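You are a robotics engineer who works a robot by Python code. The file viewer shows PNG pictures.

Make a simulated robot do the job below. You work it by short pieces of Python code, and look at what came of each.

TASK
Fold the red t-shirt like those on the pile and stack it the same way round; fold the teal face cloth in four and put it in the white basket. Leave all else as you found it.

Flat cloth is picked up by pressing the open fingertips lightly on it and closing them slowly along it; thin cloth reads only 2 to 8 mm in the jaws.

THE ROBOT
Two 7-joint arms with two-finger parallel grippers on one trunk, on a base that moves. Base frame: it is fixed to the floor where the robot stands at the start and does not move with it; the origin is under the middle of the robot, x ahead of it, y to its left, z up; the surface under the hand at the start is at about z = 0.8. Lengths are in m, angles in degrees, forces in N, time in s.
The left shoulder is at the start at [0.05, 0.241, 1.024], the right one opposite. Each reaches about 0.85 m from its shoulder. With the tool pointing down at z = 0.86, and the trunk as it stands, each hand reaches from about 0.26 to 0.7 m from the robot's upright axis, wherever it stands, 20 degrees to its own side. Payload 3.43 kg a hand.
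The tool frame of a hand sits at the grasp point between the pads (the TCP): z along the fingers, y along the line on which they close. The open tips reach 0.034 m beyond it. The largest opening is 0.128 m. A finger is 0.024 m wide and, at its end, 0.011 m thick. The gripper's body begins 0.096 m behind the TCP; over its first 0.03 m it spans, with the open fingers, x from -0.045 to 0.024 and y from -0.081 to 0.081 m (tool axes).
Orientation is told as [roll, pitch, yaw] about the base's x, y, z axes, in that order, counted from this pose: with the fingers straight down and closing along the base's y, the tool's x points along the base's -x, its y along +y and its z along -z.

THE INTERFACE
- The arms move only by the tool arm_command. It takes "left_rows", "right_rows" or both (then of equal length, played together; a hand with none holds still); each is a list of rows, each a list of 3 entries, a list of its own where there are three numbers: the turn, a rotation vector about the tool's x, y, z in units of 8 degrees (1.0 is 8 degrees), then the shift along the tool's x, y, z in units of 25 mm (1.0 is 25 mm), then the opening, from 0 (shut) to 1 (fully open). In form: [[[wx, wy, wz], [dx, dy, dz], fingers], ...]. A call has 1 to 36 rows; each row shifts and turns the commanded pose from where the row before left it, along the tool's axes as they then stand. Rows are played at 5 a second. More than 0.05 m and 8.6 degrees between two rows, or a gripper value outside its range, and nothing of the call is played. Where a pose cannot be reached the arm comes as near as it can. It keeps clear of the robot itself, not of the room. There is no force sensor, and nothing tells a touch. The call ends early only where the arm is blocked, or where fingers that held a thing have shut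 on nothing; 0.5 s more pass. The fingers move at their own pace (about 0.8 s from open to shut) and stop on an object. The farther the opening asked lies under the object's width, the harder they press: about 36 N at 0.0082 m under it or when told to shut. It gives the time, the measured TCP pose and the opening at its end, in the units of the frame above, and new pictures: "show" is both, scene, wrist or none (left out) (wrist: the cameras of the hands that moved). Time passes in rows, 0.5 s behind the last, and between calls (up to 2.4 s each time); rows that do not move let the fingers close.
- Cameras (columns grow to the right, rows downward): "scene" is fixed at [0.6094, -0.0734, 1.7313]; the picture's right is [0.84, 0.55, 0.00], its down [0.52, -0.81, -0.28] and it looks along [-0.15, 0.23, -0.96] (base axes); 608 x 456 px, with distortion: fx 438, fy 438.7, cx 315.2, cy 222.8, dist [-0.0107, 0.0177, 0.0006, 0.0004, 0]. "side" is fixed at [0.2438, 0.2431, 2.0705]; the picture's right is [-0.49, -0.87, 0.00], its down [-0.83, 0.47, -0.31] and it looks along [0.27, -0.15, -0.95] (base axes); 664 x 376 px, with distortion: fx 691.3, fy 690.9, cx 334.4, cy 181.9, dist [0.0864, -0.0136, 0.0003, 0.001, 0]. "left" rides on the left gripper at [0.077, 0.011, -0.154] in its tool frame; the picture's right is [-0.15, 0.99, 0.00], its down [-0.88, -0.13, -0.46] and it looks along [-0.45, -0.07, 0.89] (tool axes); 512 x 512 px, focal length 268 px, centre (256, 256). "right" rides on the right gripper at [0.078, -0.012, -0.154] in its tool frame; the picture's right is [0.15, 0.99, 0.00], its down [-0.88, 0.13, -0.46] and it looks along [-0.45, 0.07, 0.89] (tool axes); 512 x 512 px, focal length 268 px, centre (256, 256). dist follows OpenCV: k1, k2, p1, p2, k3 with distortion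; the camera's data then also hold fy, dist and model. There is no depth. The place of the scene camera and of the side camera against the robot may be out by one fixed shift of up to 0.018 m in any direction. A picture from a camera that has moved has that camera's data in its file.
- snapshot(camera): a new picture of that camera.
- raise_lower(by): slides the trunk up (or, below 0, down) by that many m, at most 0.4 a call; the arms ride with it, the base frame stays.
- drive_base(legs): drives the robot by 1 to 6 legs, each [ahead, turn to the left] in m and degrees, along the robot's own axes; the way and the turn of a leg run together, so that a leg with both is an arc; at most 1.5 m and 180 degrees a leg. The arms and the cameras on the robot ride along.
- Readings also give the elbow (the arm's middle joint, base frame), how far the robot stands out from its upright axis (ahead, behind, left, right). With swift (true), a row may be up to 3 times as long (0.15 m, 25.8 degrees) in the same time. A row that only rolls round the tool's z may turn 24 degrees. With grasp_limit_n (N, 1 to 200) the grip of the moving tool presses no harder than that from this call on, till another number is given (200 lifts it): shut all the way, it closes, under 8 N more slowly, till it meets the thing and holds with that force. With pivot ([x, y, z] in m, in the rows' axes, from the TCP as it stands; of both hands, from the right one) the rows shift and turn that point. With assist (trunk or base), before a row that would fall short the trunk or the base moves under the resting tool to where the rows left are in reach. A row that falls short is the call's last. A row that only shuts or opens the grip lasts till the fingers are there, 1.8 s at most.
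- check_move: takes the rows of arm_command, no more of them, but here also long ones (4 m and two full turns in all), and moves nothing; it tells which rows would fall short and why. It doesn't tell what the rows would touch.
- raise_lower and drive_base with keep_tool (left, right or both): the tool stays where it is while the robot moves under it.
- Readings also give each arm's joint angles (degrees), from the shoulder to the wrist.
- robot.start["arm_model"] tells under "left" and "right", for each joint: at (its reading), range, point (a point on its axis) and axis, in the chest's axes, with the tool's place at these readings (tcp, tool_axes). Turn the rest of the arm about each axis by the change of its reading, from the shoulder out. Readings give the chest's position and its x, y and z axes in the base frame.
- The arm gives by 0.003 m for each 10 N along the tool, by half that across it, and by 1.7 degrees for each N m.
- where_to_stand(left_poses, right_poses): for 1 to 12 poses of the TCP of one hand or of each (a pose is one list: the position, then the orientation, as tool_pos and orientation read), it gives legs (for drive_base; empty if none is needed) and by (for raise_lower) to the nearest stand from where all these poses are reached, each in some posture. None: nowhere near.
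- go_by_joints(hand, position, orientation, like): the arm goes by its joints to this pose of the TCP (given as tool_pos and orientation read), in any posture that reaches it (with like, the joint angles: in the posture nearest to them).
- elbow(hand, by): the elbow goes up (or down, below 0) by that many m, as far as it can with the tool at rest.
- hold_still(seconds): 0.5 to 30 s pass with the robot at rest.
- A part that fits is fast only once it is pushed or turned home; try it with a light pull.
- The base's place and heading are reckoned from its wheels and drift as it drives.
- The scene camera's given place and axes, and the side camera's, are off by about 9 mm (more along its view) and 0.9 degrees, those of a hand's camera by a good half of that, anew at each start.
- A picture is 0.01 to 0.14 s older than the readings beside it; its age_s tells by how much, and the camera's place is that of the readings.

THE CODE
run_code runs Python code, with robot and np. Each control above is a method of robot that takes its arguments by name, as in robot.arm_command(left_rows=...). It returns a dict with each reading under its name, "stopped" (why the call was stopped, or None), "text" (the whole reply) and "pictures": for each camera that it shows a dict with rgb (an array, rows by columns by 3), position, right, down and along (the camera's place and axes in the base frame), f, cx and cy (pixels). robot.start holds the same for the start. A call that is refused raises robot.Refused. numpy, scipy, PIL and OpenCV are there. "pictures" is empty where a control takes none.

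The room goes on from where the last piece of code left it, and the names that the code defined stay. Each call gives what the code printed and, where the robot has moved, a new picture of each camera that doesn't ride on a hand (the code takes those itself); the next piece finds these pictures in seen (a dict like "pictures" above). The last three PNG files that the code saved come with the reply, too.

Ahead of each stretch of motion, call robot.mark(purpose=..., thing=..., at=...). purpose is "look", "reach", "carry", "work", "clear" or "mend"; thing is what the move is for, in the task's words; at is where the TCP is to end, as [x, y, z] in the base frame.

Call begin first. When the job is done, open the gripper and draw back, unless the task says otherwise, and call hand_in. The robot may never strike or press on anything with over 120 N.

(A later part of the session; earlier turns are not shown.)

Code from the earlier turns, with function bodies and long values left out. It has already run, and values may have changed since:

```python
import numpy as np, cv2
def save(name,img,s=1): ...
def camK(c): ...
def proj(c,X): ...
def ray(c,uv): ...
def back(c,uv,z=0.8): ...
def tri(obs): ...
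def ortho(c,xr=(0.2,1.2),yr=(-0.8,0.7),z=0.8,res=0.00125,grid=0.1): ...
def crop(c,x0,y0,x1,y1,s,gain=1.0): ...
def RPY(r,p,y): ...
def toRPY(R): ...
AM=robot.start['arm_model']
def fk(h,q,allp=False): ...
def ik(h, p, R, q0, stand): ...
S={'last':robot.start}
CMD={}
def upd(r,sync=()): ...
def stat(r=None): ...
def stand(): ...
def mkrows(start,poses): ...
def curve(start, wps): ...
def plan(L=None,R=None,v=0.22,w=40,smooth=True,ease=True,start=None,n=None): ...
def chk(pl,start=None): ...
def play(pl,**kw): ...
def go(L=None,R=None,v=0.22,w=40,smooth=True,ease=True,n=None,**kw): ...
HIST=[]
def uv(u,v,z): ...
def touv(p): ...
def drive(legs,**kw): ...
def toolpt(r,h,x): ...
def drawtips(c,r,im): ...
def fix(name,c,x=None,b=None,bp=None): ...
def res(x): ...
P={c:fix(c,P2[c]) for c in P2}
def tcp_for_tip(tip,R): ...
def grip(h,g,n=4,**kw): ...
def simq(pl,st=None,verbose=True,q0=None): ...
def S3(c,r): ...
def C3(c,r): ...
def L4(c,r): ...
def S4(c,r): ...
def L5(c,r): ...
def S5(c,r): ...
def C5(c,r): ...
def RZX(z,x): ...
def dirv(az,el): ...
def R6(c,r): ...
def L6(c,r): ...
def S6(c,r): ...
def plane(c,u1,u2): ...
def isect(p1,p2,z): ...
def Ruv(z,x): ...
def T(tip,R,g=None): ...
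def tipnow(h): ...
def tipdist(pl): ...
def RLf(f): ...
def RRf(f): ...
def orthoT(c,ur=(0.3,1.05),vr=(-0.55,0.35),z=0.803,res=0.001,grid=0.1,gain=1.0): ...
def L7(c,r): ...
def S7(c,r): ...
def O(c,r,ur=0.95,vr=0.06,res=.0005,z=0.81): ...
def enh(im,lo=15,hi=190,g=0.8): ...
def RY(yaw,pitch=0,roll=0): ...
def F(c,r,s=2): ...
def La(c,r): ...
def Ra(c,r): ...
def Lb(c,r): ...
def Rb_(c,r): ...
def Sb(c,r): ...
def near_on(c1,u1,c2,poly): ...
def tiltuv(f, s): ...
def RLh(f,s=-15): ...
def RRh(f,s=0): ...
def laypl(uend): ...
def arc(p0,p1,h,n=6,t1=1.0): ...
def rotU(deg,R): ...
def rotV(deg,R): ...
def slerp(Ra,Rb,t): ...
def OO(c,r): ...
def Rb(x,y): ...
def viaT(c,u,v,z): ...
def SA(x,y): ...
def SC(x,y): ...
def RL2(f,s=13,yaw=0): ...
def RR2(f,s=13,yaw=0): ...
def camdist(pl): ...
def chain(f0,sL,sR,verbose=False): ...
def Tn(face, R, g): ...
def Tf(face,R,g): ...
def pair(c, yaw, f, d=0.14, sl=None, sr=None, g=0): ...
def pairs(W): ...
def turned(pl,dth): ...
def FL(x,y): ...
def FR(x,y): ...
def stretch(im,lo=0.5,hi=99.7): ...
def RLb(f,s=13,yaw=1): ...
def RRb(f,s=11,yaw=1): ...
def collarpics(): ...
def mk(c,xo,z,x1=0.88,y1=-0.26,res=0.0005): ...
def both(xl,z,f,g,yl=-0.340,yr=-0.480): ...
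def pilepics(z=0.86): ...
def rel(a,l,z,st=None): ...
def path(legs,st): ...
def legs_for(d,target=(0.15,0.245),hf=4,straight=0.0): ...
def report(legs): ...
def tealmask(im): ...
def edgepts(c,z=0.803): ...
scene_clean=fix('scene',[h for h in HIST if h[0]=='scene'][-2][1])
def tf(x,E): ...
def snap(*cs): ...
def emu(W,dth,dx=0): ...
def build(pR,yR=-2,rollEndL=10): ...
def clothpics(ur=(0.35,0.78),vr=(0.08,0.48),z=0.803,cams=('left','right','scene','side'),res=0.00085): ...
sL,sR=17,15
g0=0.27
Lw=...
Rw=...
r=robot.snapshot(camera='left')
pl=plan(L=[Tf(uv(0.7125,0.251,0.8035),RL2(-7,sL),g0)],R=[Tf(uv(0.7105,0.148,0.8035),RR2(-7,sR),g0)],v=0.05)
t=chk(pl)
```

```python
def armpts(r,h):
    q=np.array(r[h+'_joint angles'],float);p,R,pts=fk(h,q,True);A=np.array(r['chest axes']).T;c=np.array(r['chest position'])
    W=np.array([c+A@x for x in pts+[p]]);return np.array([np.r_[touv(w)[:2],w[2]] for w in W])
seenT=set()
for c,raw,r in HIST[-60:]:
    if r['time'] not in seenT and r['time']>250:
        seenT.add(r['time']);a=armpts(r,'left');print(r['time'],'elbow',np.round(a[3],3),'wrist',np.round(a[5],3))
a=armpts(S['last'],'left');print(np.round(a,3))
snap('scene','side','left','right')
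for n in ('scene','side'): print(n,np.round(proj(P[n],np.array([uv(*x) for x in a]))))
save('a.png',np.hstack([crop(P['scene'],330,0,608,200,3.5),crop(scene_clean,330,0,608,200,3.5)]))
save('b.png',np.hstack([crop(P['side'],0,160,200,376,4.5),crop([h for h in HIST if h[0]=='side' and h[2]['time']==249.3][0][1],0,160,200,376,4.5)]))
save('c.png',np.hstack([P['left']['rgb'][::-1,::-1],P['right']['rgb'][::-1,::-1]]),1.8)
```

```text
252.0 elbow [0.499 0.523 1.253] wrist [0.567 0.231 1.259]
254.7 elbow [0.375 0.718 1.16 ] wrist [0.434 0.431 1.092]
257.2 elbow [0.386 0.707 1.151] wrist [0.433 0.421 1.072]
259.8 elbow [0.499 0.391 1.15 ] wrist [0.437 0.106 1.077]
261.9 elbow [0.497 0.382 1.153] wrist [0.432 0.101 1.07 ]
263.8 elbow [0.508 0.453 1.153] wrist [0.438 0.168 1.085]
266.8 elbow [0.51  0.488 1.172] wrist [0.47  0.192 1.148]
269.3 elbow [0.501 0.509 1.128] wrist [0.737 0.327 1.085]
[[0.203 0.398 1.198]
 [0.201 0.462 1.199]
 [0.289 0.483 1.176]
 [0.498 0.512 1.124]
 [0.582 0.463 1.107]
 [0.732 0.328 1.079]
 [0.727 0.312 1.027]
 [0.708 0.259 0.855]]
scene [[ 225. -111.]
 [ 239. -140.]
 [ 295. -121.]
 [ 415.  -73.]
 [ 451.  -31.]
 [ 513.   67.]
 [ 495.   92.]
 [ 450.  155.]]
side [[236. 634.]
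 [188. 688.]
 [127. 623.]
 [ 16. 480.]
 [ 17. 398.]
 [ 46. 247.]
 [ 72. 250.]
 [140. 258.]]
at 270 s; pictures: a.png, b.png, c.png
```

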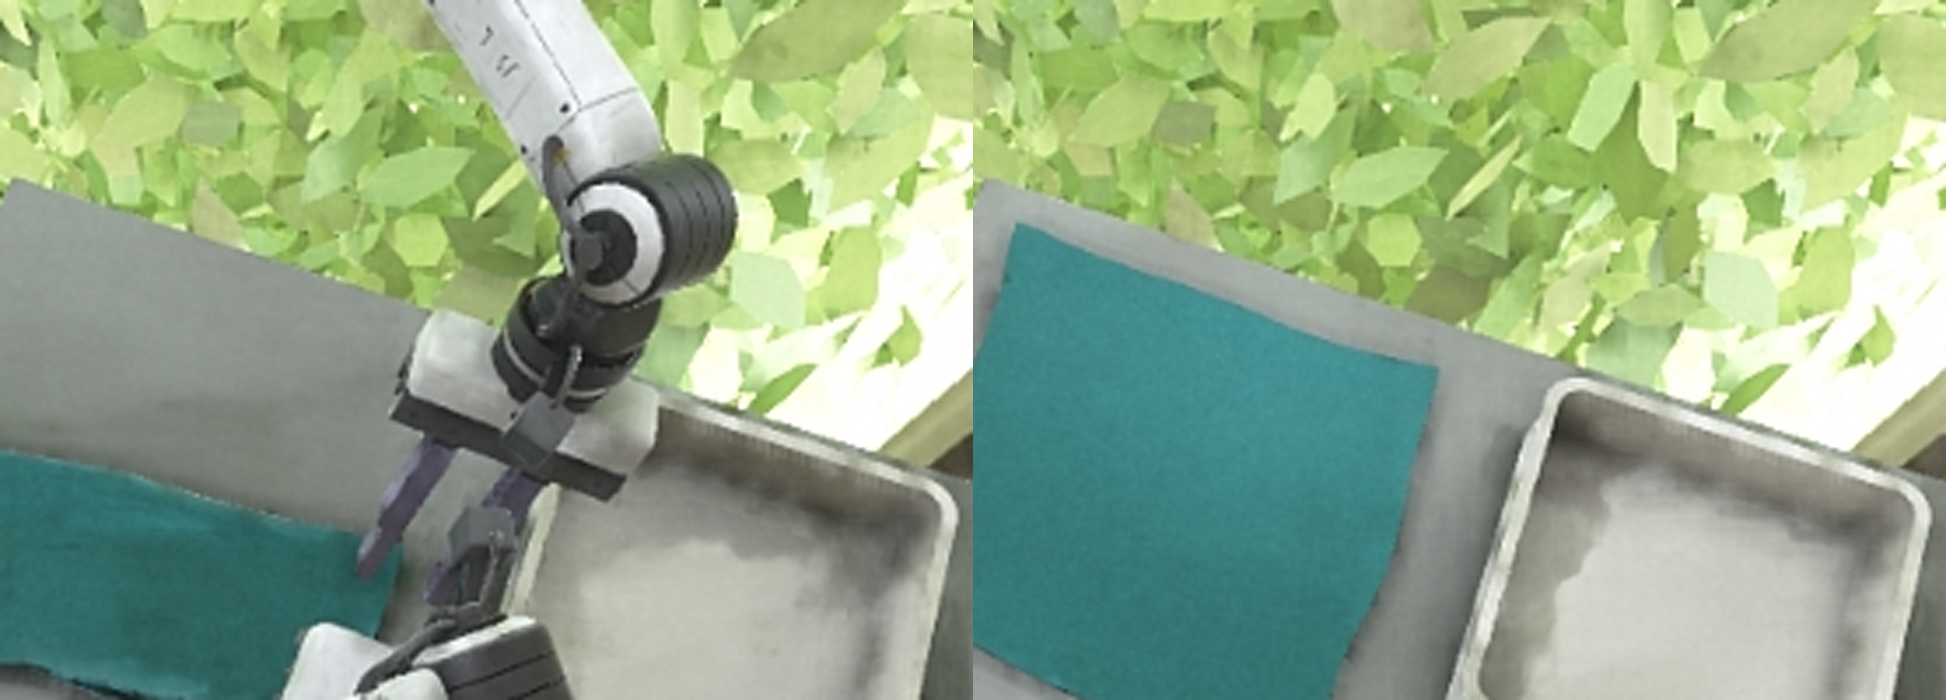

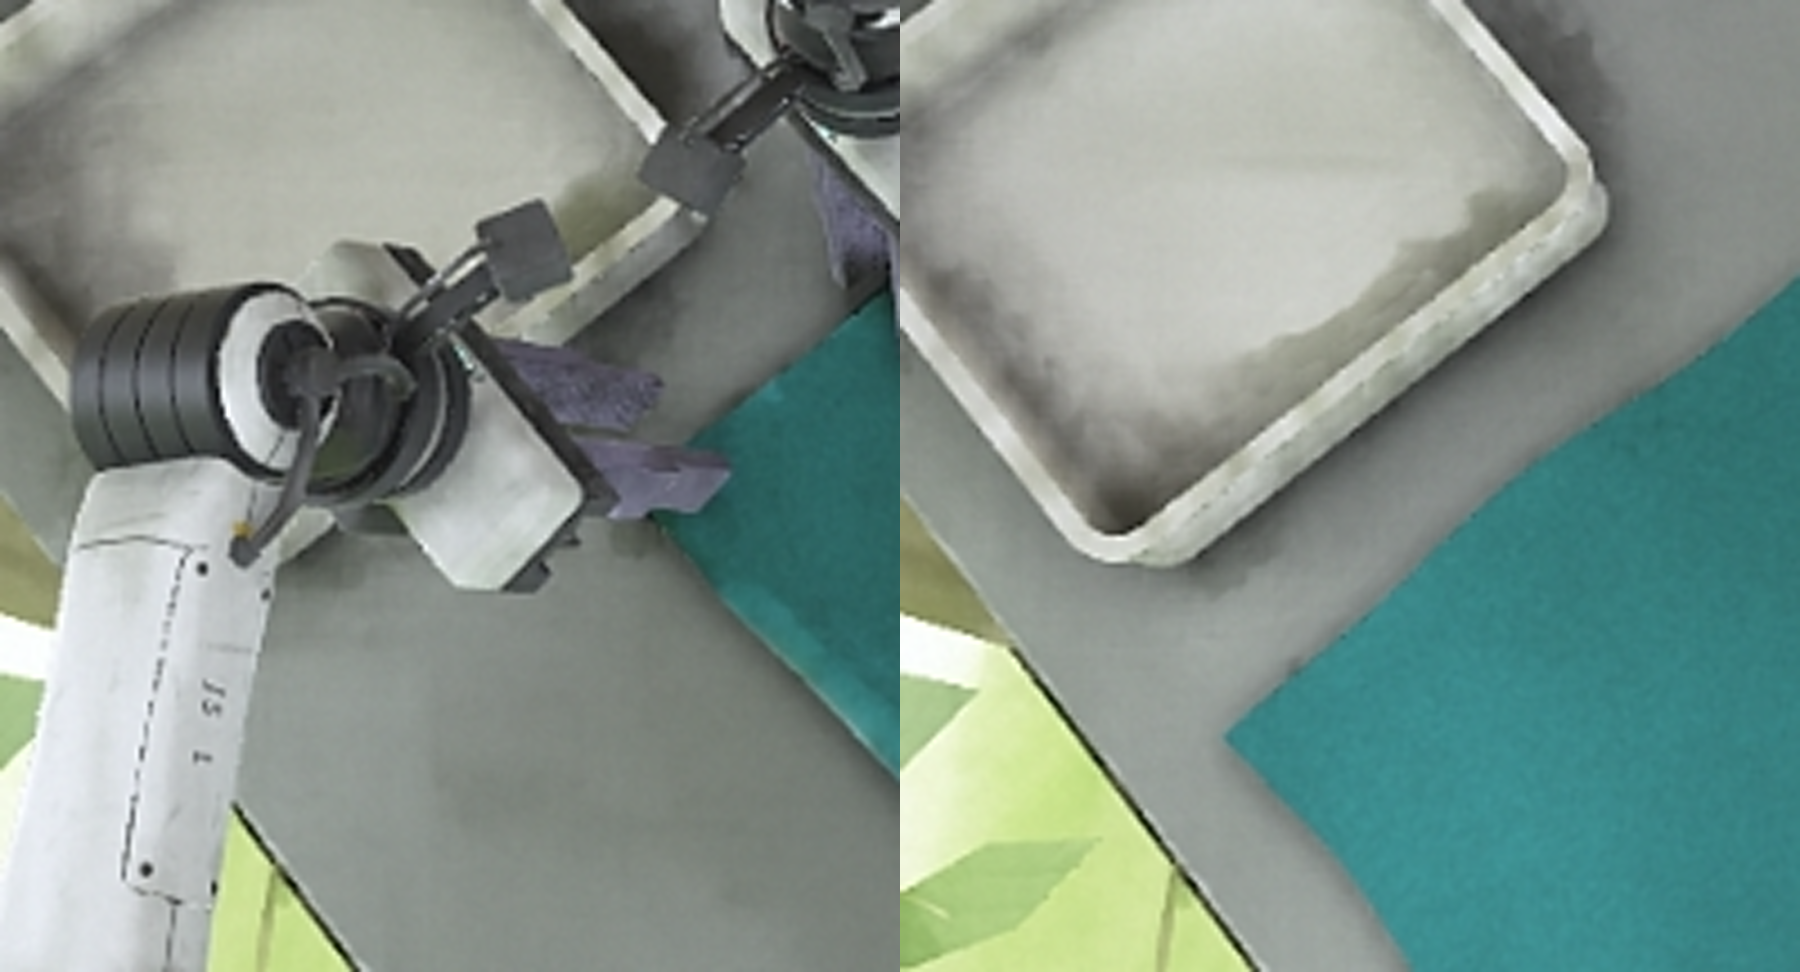

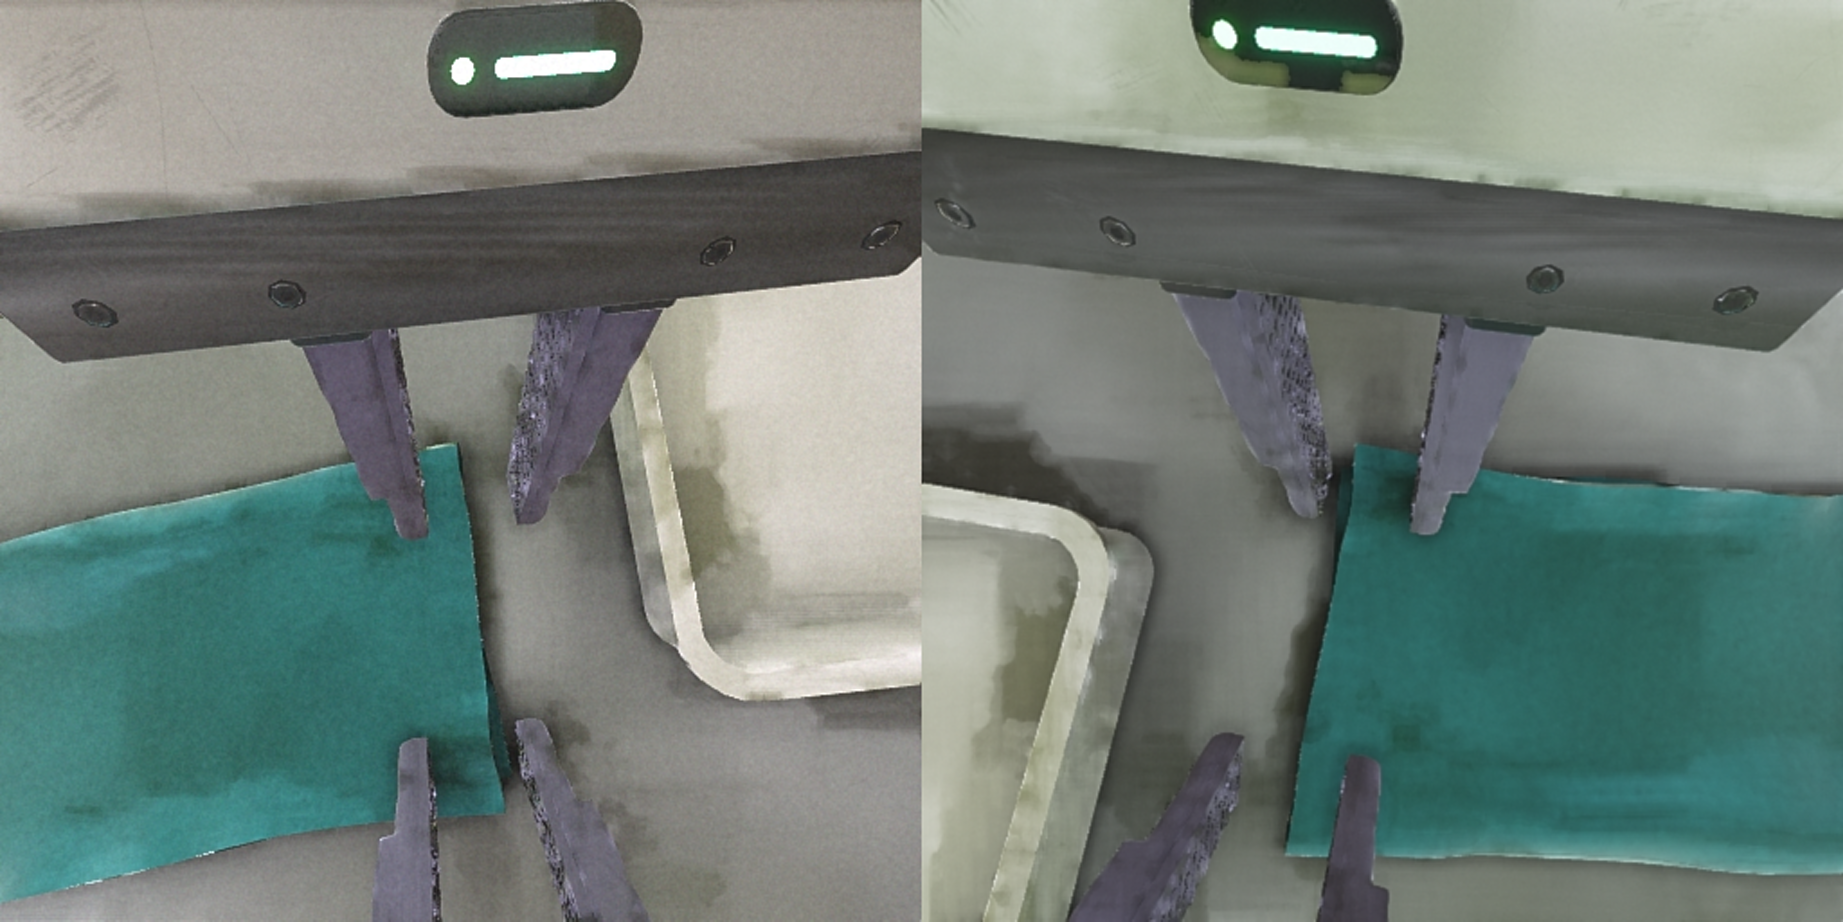

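```python
def hp(cam,t): return [h for h in HIST if h[0]==cam and abs(h[2]['time']-t)<0.06][0][1]
ims=[hp('left',249.3),hp('right',249.3),hp('left',252.0),hp('right',254.7)]
save('a.png',np.vstack([np.hstack([i['rgb'][::-1,::-1][140:] for i in ims[:2]]),np.hstack([i['rgb'][::-1,::-1][140:] for i in ims[2:]])]),1.8)
for i in ims: print(np.round(touv(np.array(i['position'])),3),np.round(i['position'][2],3),np.round(touv(np.array(i['along'])),2),np.round(i['along'][2],2))
# where would the elbow's neighbourhood show in all stored pictures?
X=uv(0.5,0.58,1.08)
for c,raw,r in HIST:
    d=X-np.array(raw['position']);al=d@np.array(raw['along'])
    if al>0.05:
        p=np.array(proj(raw,X)).reshape(-1);H,W=raw['rgb'].shape[:2]
        if 0<=p[0]<W and 0<=p[1]<(330 if c in('left','right') else H): print(c,r['time'],np.round(p))
```

```text
[0.135 0.334 1.17 ] 1.17 [ 0.01  0.53 -0.85] -0.85
[0.241 0.285 1.171] 1.171 [ 0.47  0.25 -0.85] -0.85
[0.511 0.187 1.171] 1.171 [ 0.41  0.34 -0.85] -0.85
[0.551 0.358 0.961] 0.961 [ 0.74  0.3  -0.61] -0.61
right 45.9 [477. 160.]
right 45.9 [478. 160.]
right 52.7 [57. 99.]
right 52.7 [57. 99.]
at 270 s; pictures: a.png
```

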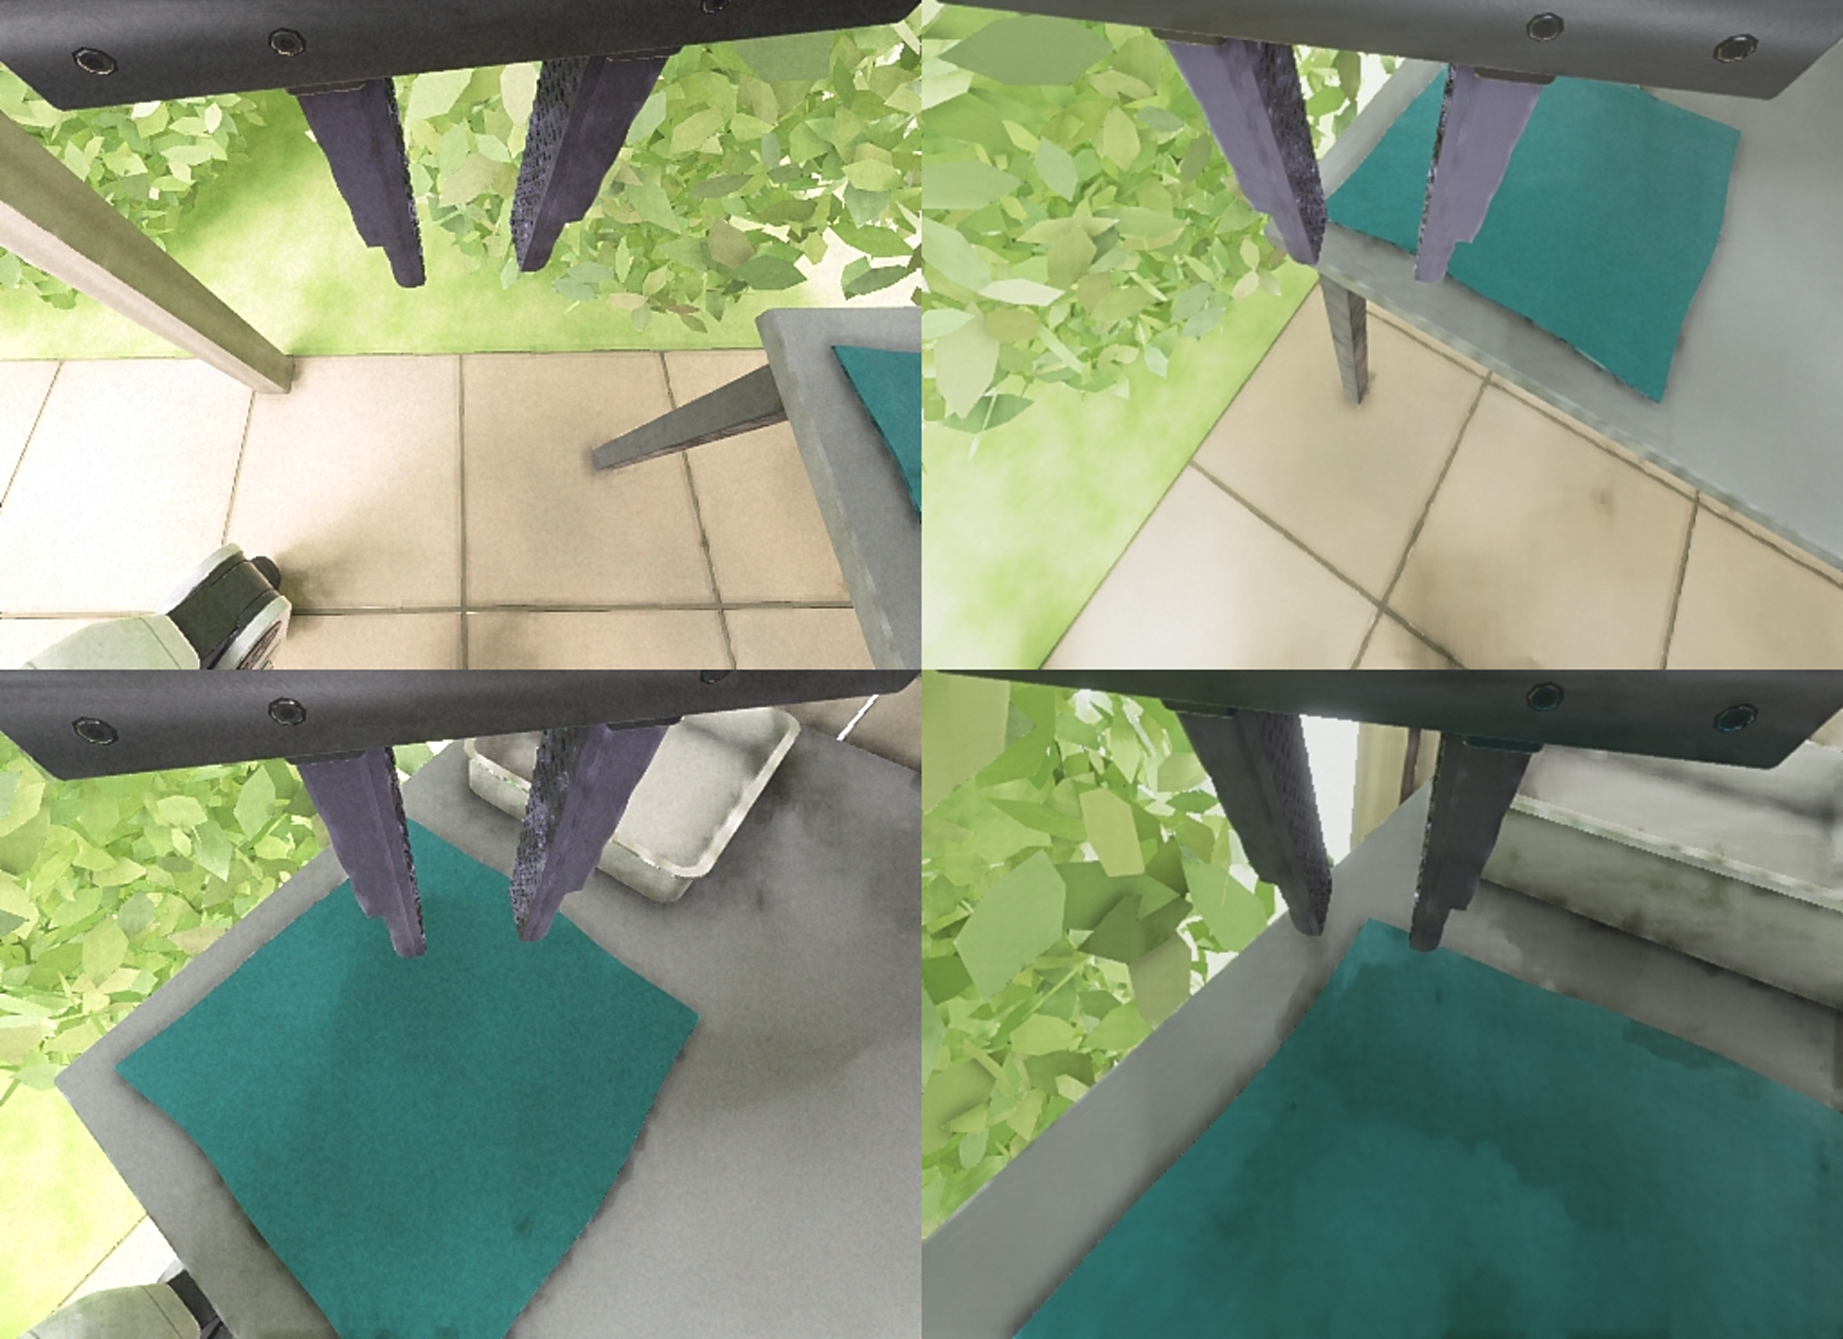

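```python
import inspect
clothpics(ur=(0.35,0.80),vr=(0.03,0.43),res=0.00085)
save('b.png',np.hstack([P['scene']['rgb'][:376],P['side']['rgb']]),1.5)
print(armpts(S['last'],'left').round(3));print(armpts(S['last'],'right').round(3))
print(AM['left']['range'])
```

```text
[[0.203 0.398 1.198]
 [0.201 0.462 1.199]
 [0.289 0.483 1.176]
 [0.498 0.512 1.124]
 [0.582 0.463 1.107]
 [0.732 0.328 1.079]
 [0.727 0.312 1.027]
 [0.708 0.259 0.855]]
[[ 0.212  0.044  1.198]
 [ 0.214 -0.02   1.198]
 [ 0.296 -0.053  1.17 ]
 [ 0.496 -0.113  1.105]
 [ 0.578 -0.061  1.09 ]
 [ 0.726  0.078  1.071]
 [ 0.72   0.092  1.018]
 [ 0.698  0.139  0.845]]
[[-66.0, 170.0], [-23.0, 147.0], [-147.0, 147.0], [2.0, 144.0], [-164.0, 164.0], [-115.0, 115.0], [-172.0, 172.0]]
at 270 s; pictures: a.png, c.png, b.png
```

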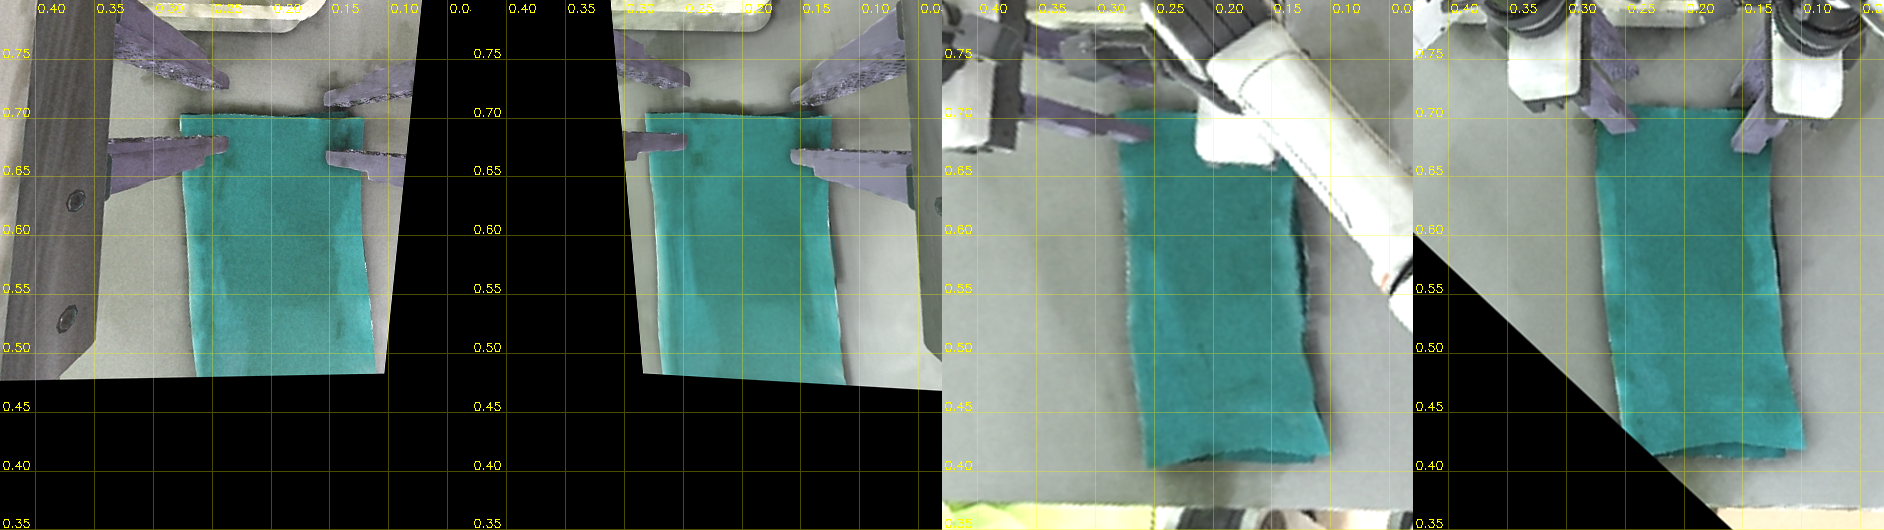

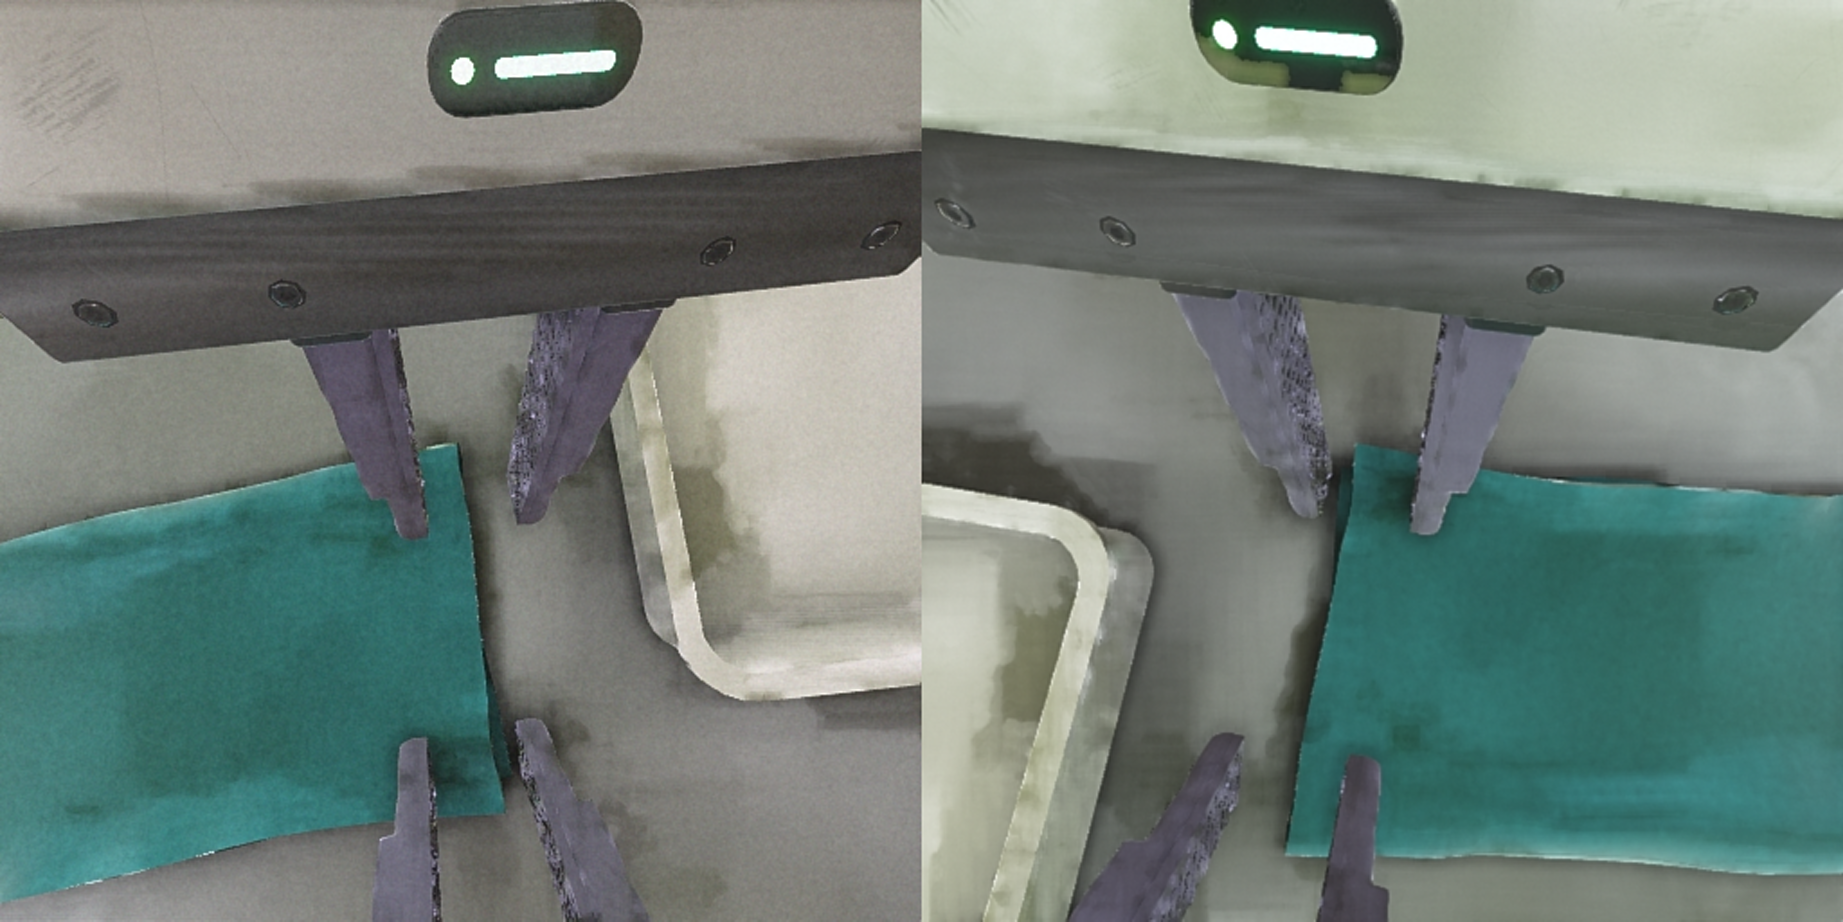

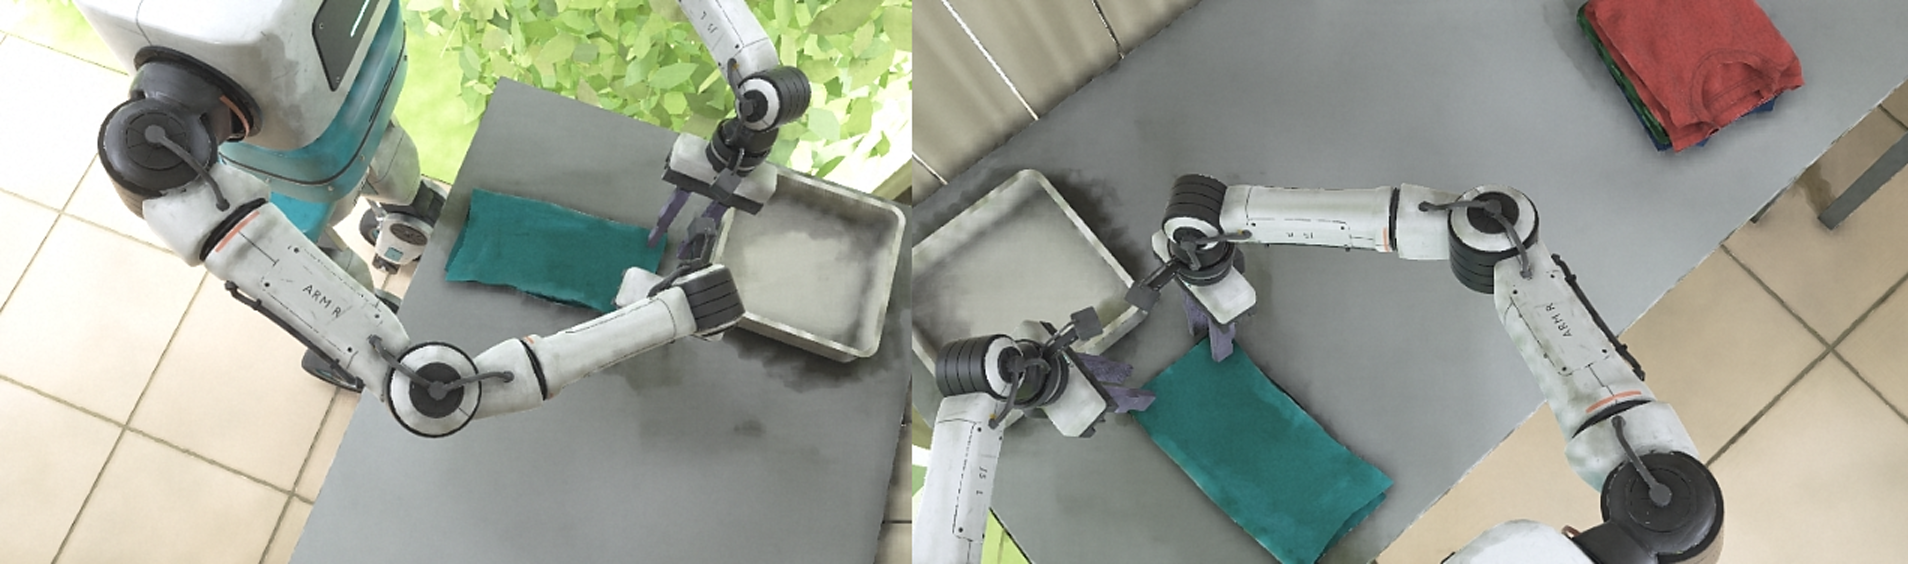

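```python
robot.mark(purpose='mend',thing='left elbow clear of the bush, for the teal face cloth',at=[float(x) for x in CMD['left'][0]])
r=robot.elbow(hand='left',by=0.10);upd(r,('left','right'));stat(r)
print(r['text'].split('\n')[-1])
print(armpts(r,'left').round(3))
print(touv(tipnow('left')),touv(tipnow('right')))
clothpics(ur=(0.35,0.80),vr=(0.03,0.43),res=0.00085)
save('b.png',np.hstack([P['scene']['rgb'][:376],P['side']['rgb']]),1.5)
```

```text
t 272.1 stopped None base [0.1042, 0.2471, 13.7] chest [0.1078, 0.2473, 1.1984]
  left [0.6379 0.4002 0.8552] [  6.2  17.1 103.7] open 0.0346 cmd [0.6379 0.4002 0.8552] q [96.8, 3.4, -135.4, 54.8, -33.4, 55.6, -63.6]
  right [0.6533 0.2817 0.8446] [ -7.2  15.  -79.6] open 0.0349 cmd [0.6533 0.2817 0.8446] q [70.8, 22.4, -80.1, 64.7, -91.1, 79.5, -48.3]
chest axes: [[0.9721, 0.2348, 0.0004], [-0.2348, 0.9721, 0.001], [-0.0001, -0.0011, 1.0]]
[[0.203 0.397 1.199]
 [0.201 0.462 1.199]
 [0.293 0.469 1.21 ]
 [0.511 0.474 1.221]
 [0.591 0.433 1.183]
 [0.731 0.327 1.08 ]
 [0.726 0.311 1.027]
 [0.708 0.258 0.855]]
[0.70422424 0.24755562 0.82289311] [0.69383488 0.14735076 0.81201749]
at 272 s; pictures: scene, side, a.png, c.png, b.png
```

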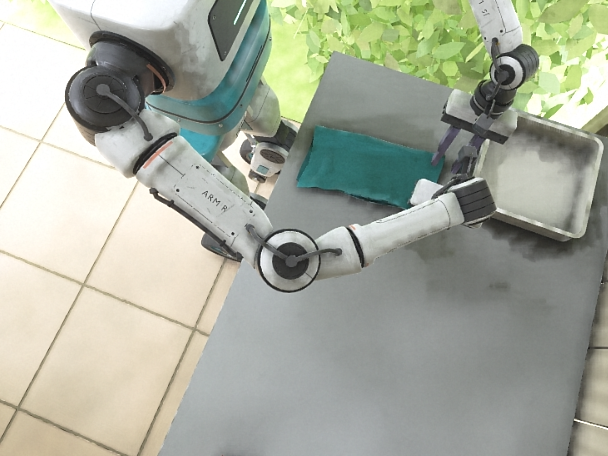

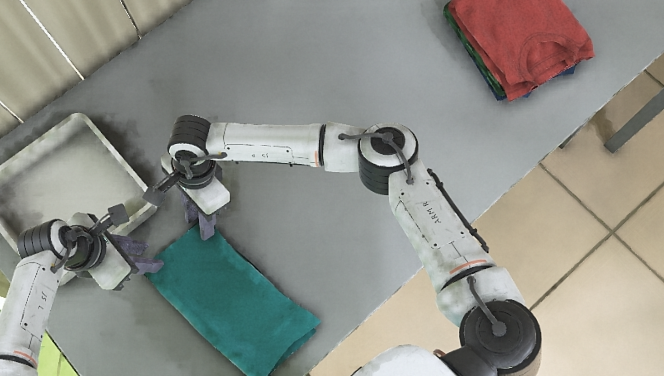

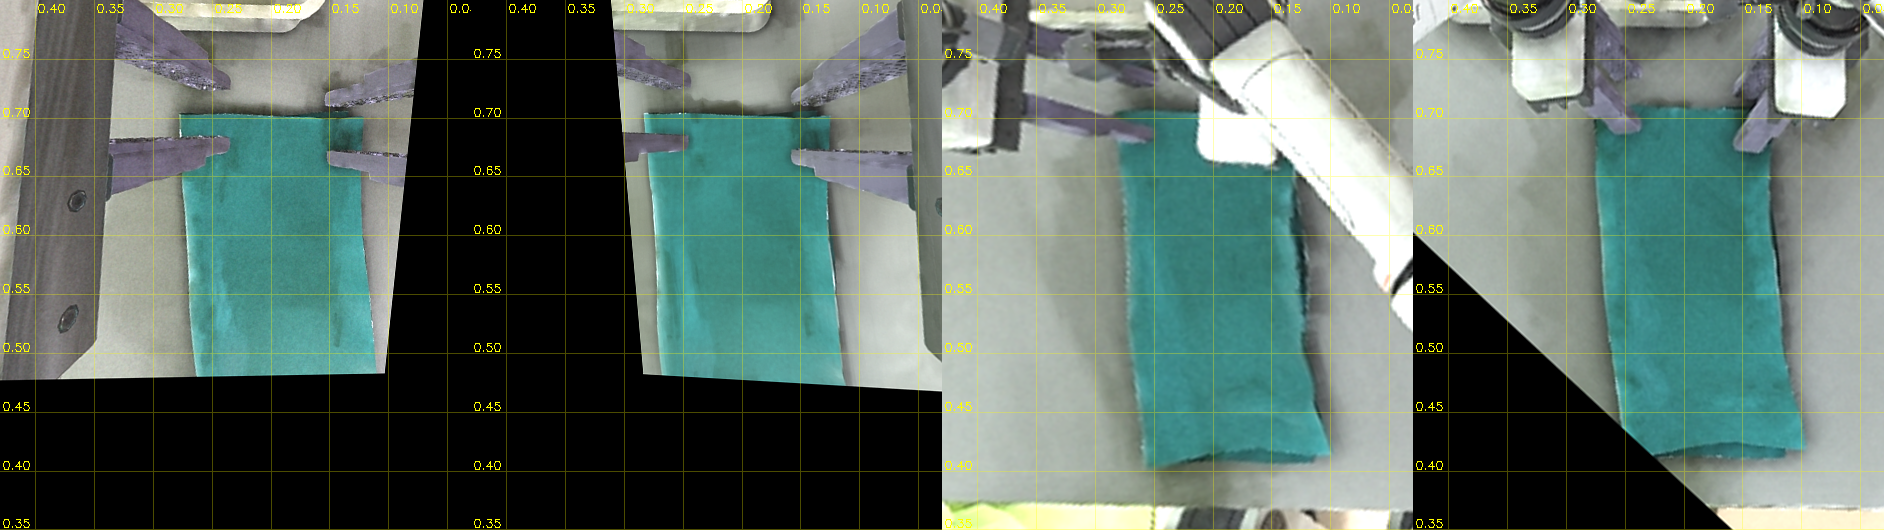

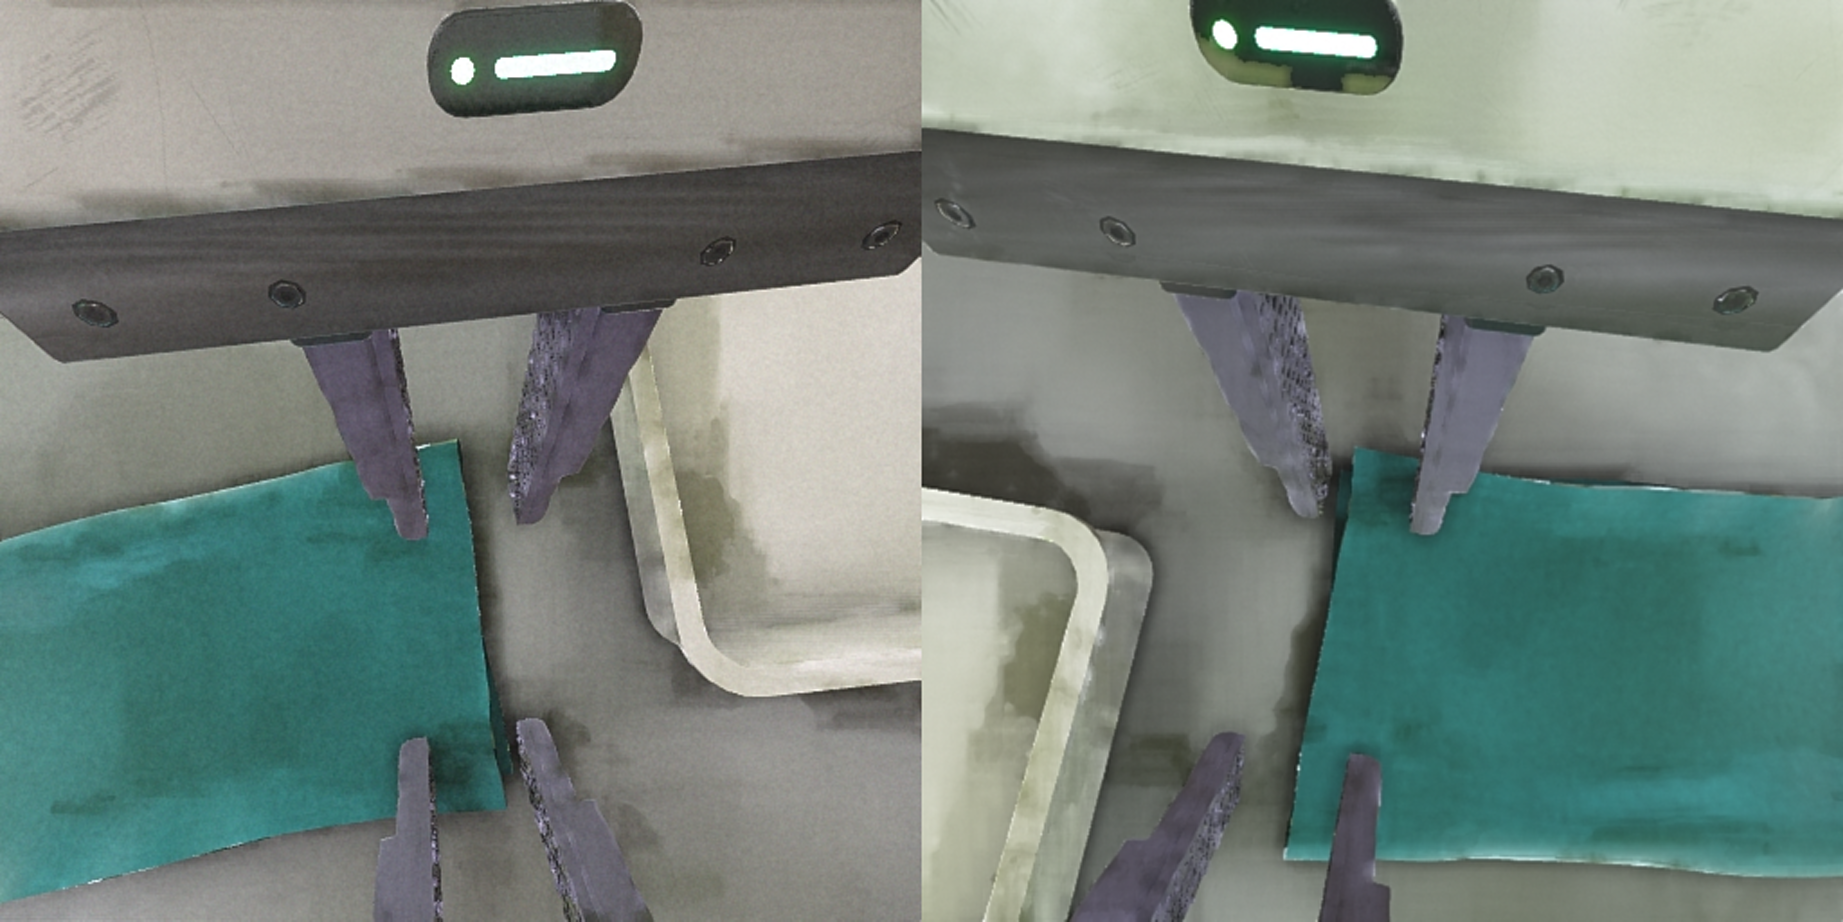

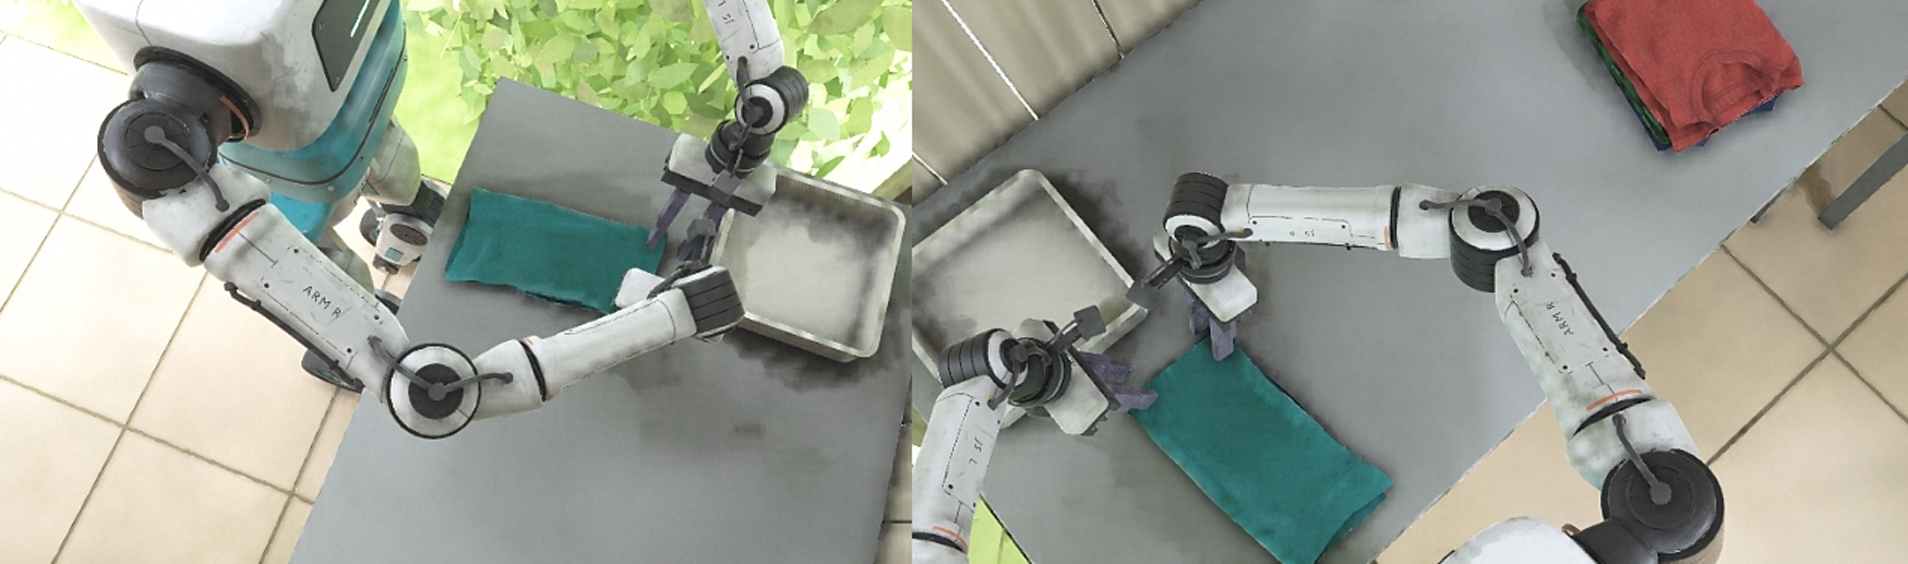

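```python
def elb(pl,h='left'):
    Q=simq({h:pl[h]},verbose=False)[h];r=dict(S['last']);out=[]
    for q in Q:
        r[h+'_joint angles']=q;out.append(armpts(r,h)[3])
    return np.round(out,3),np.round(Q)
fL=uv(0.7095,0.253,0.8035);fR=uv(0.7095,0.149,0.8035)
pl=plan(L=[Tf(fL,RL2(-7,17),0.27)],R=[Tf(fR,RR2(-7,15),0.27)],v=0.05,n=3)
print(chk(pl),camdist(pl));print(elb(pl)[0])
robot.mark(purpose='reach',thing='far corners of the teal face cloth',at=[float(x) for x in pl['left'][-1][0]])
r=play(pl);stat(r);print(armpts(r,'left')[3].round(3))
for h in ('left','right'): print(h,(np.array(r[h+'_tool_pos'])-CMD[h][0]).round(4))
clothpics(ur=(0.55,0.80),vr=(0.08,0.33),res=0.00055)
```

```text
every row is in reach [0.058 0.058 0.059]
[[0.511 0.472 1.217]
 [0.511 0.474 1.214]
 [0.511 0.475 1.212]]
t 273.1 stopped None base [0.1042, 0.2471, 13.7] chest [0.1076, 0.2483, 1.1988]
  left [0.626  0.4042 0.839 ] [  7.5  17.  104.1] open 0.0346 cmd [0.6257 0.4031 0.8379] q [94.2, 5.5, -132.5, 56.3, -38.0, 55.5, -61.9]
  right [0.6523 0.2835 0.8398] [ -7.2  15.  -79.6] open 0.0349 cmd [0.6515 0.2831 0.8382] q [70.3, 22.1, -80.3, 64.4, -91.3, 78.9, -48.5]
[0.511 0.486 1.208]
left [0.0003 0.0011 0.0011]
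right [0.0008 0.0004 0.0016]
at 273 s; pictures: scene, side, a.png, c.png
```

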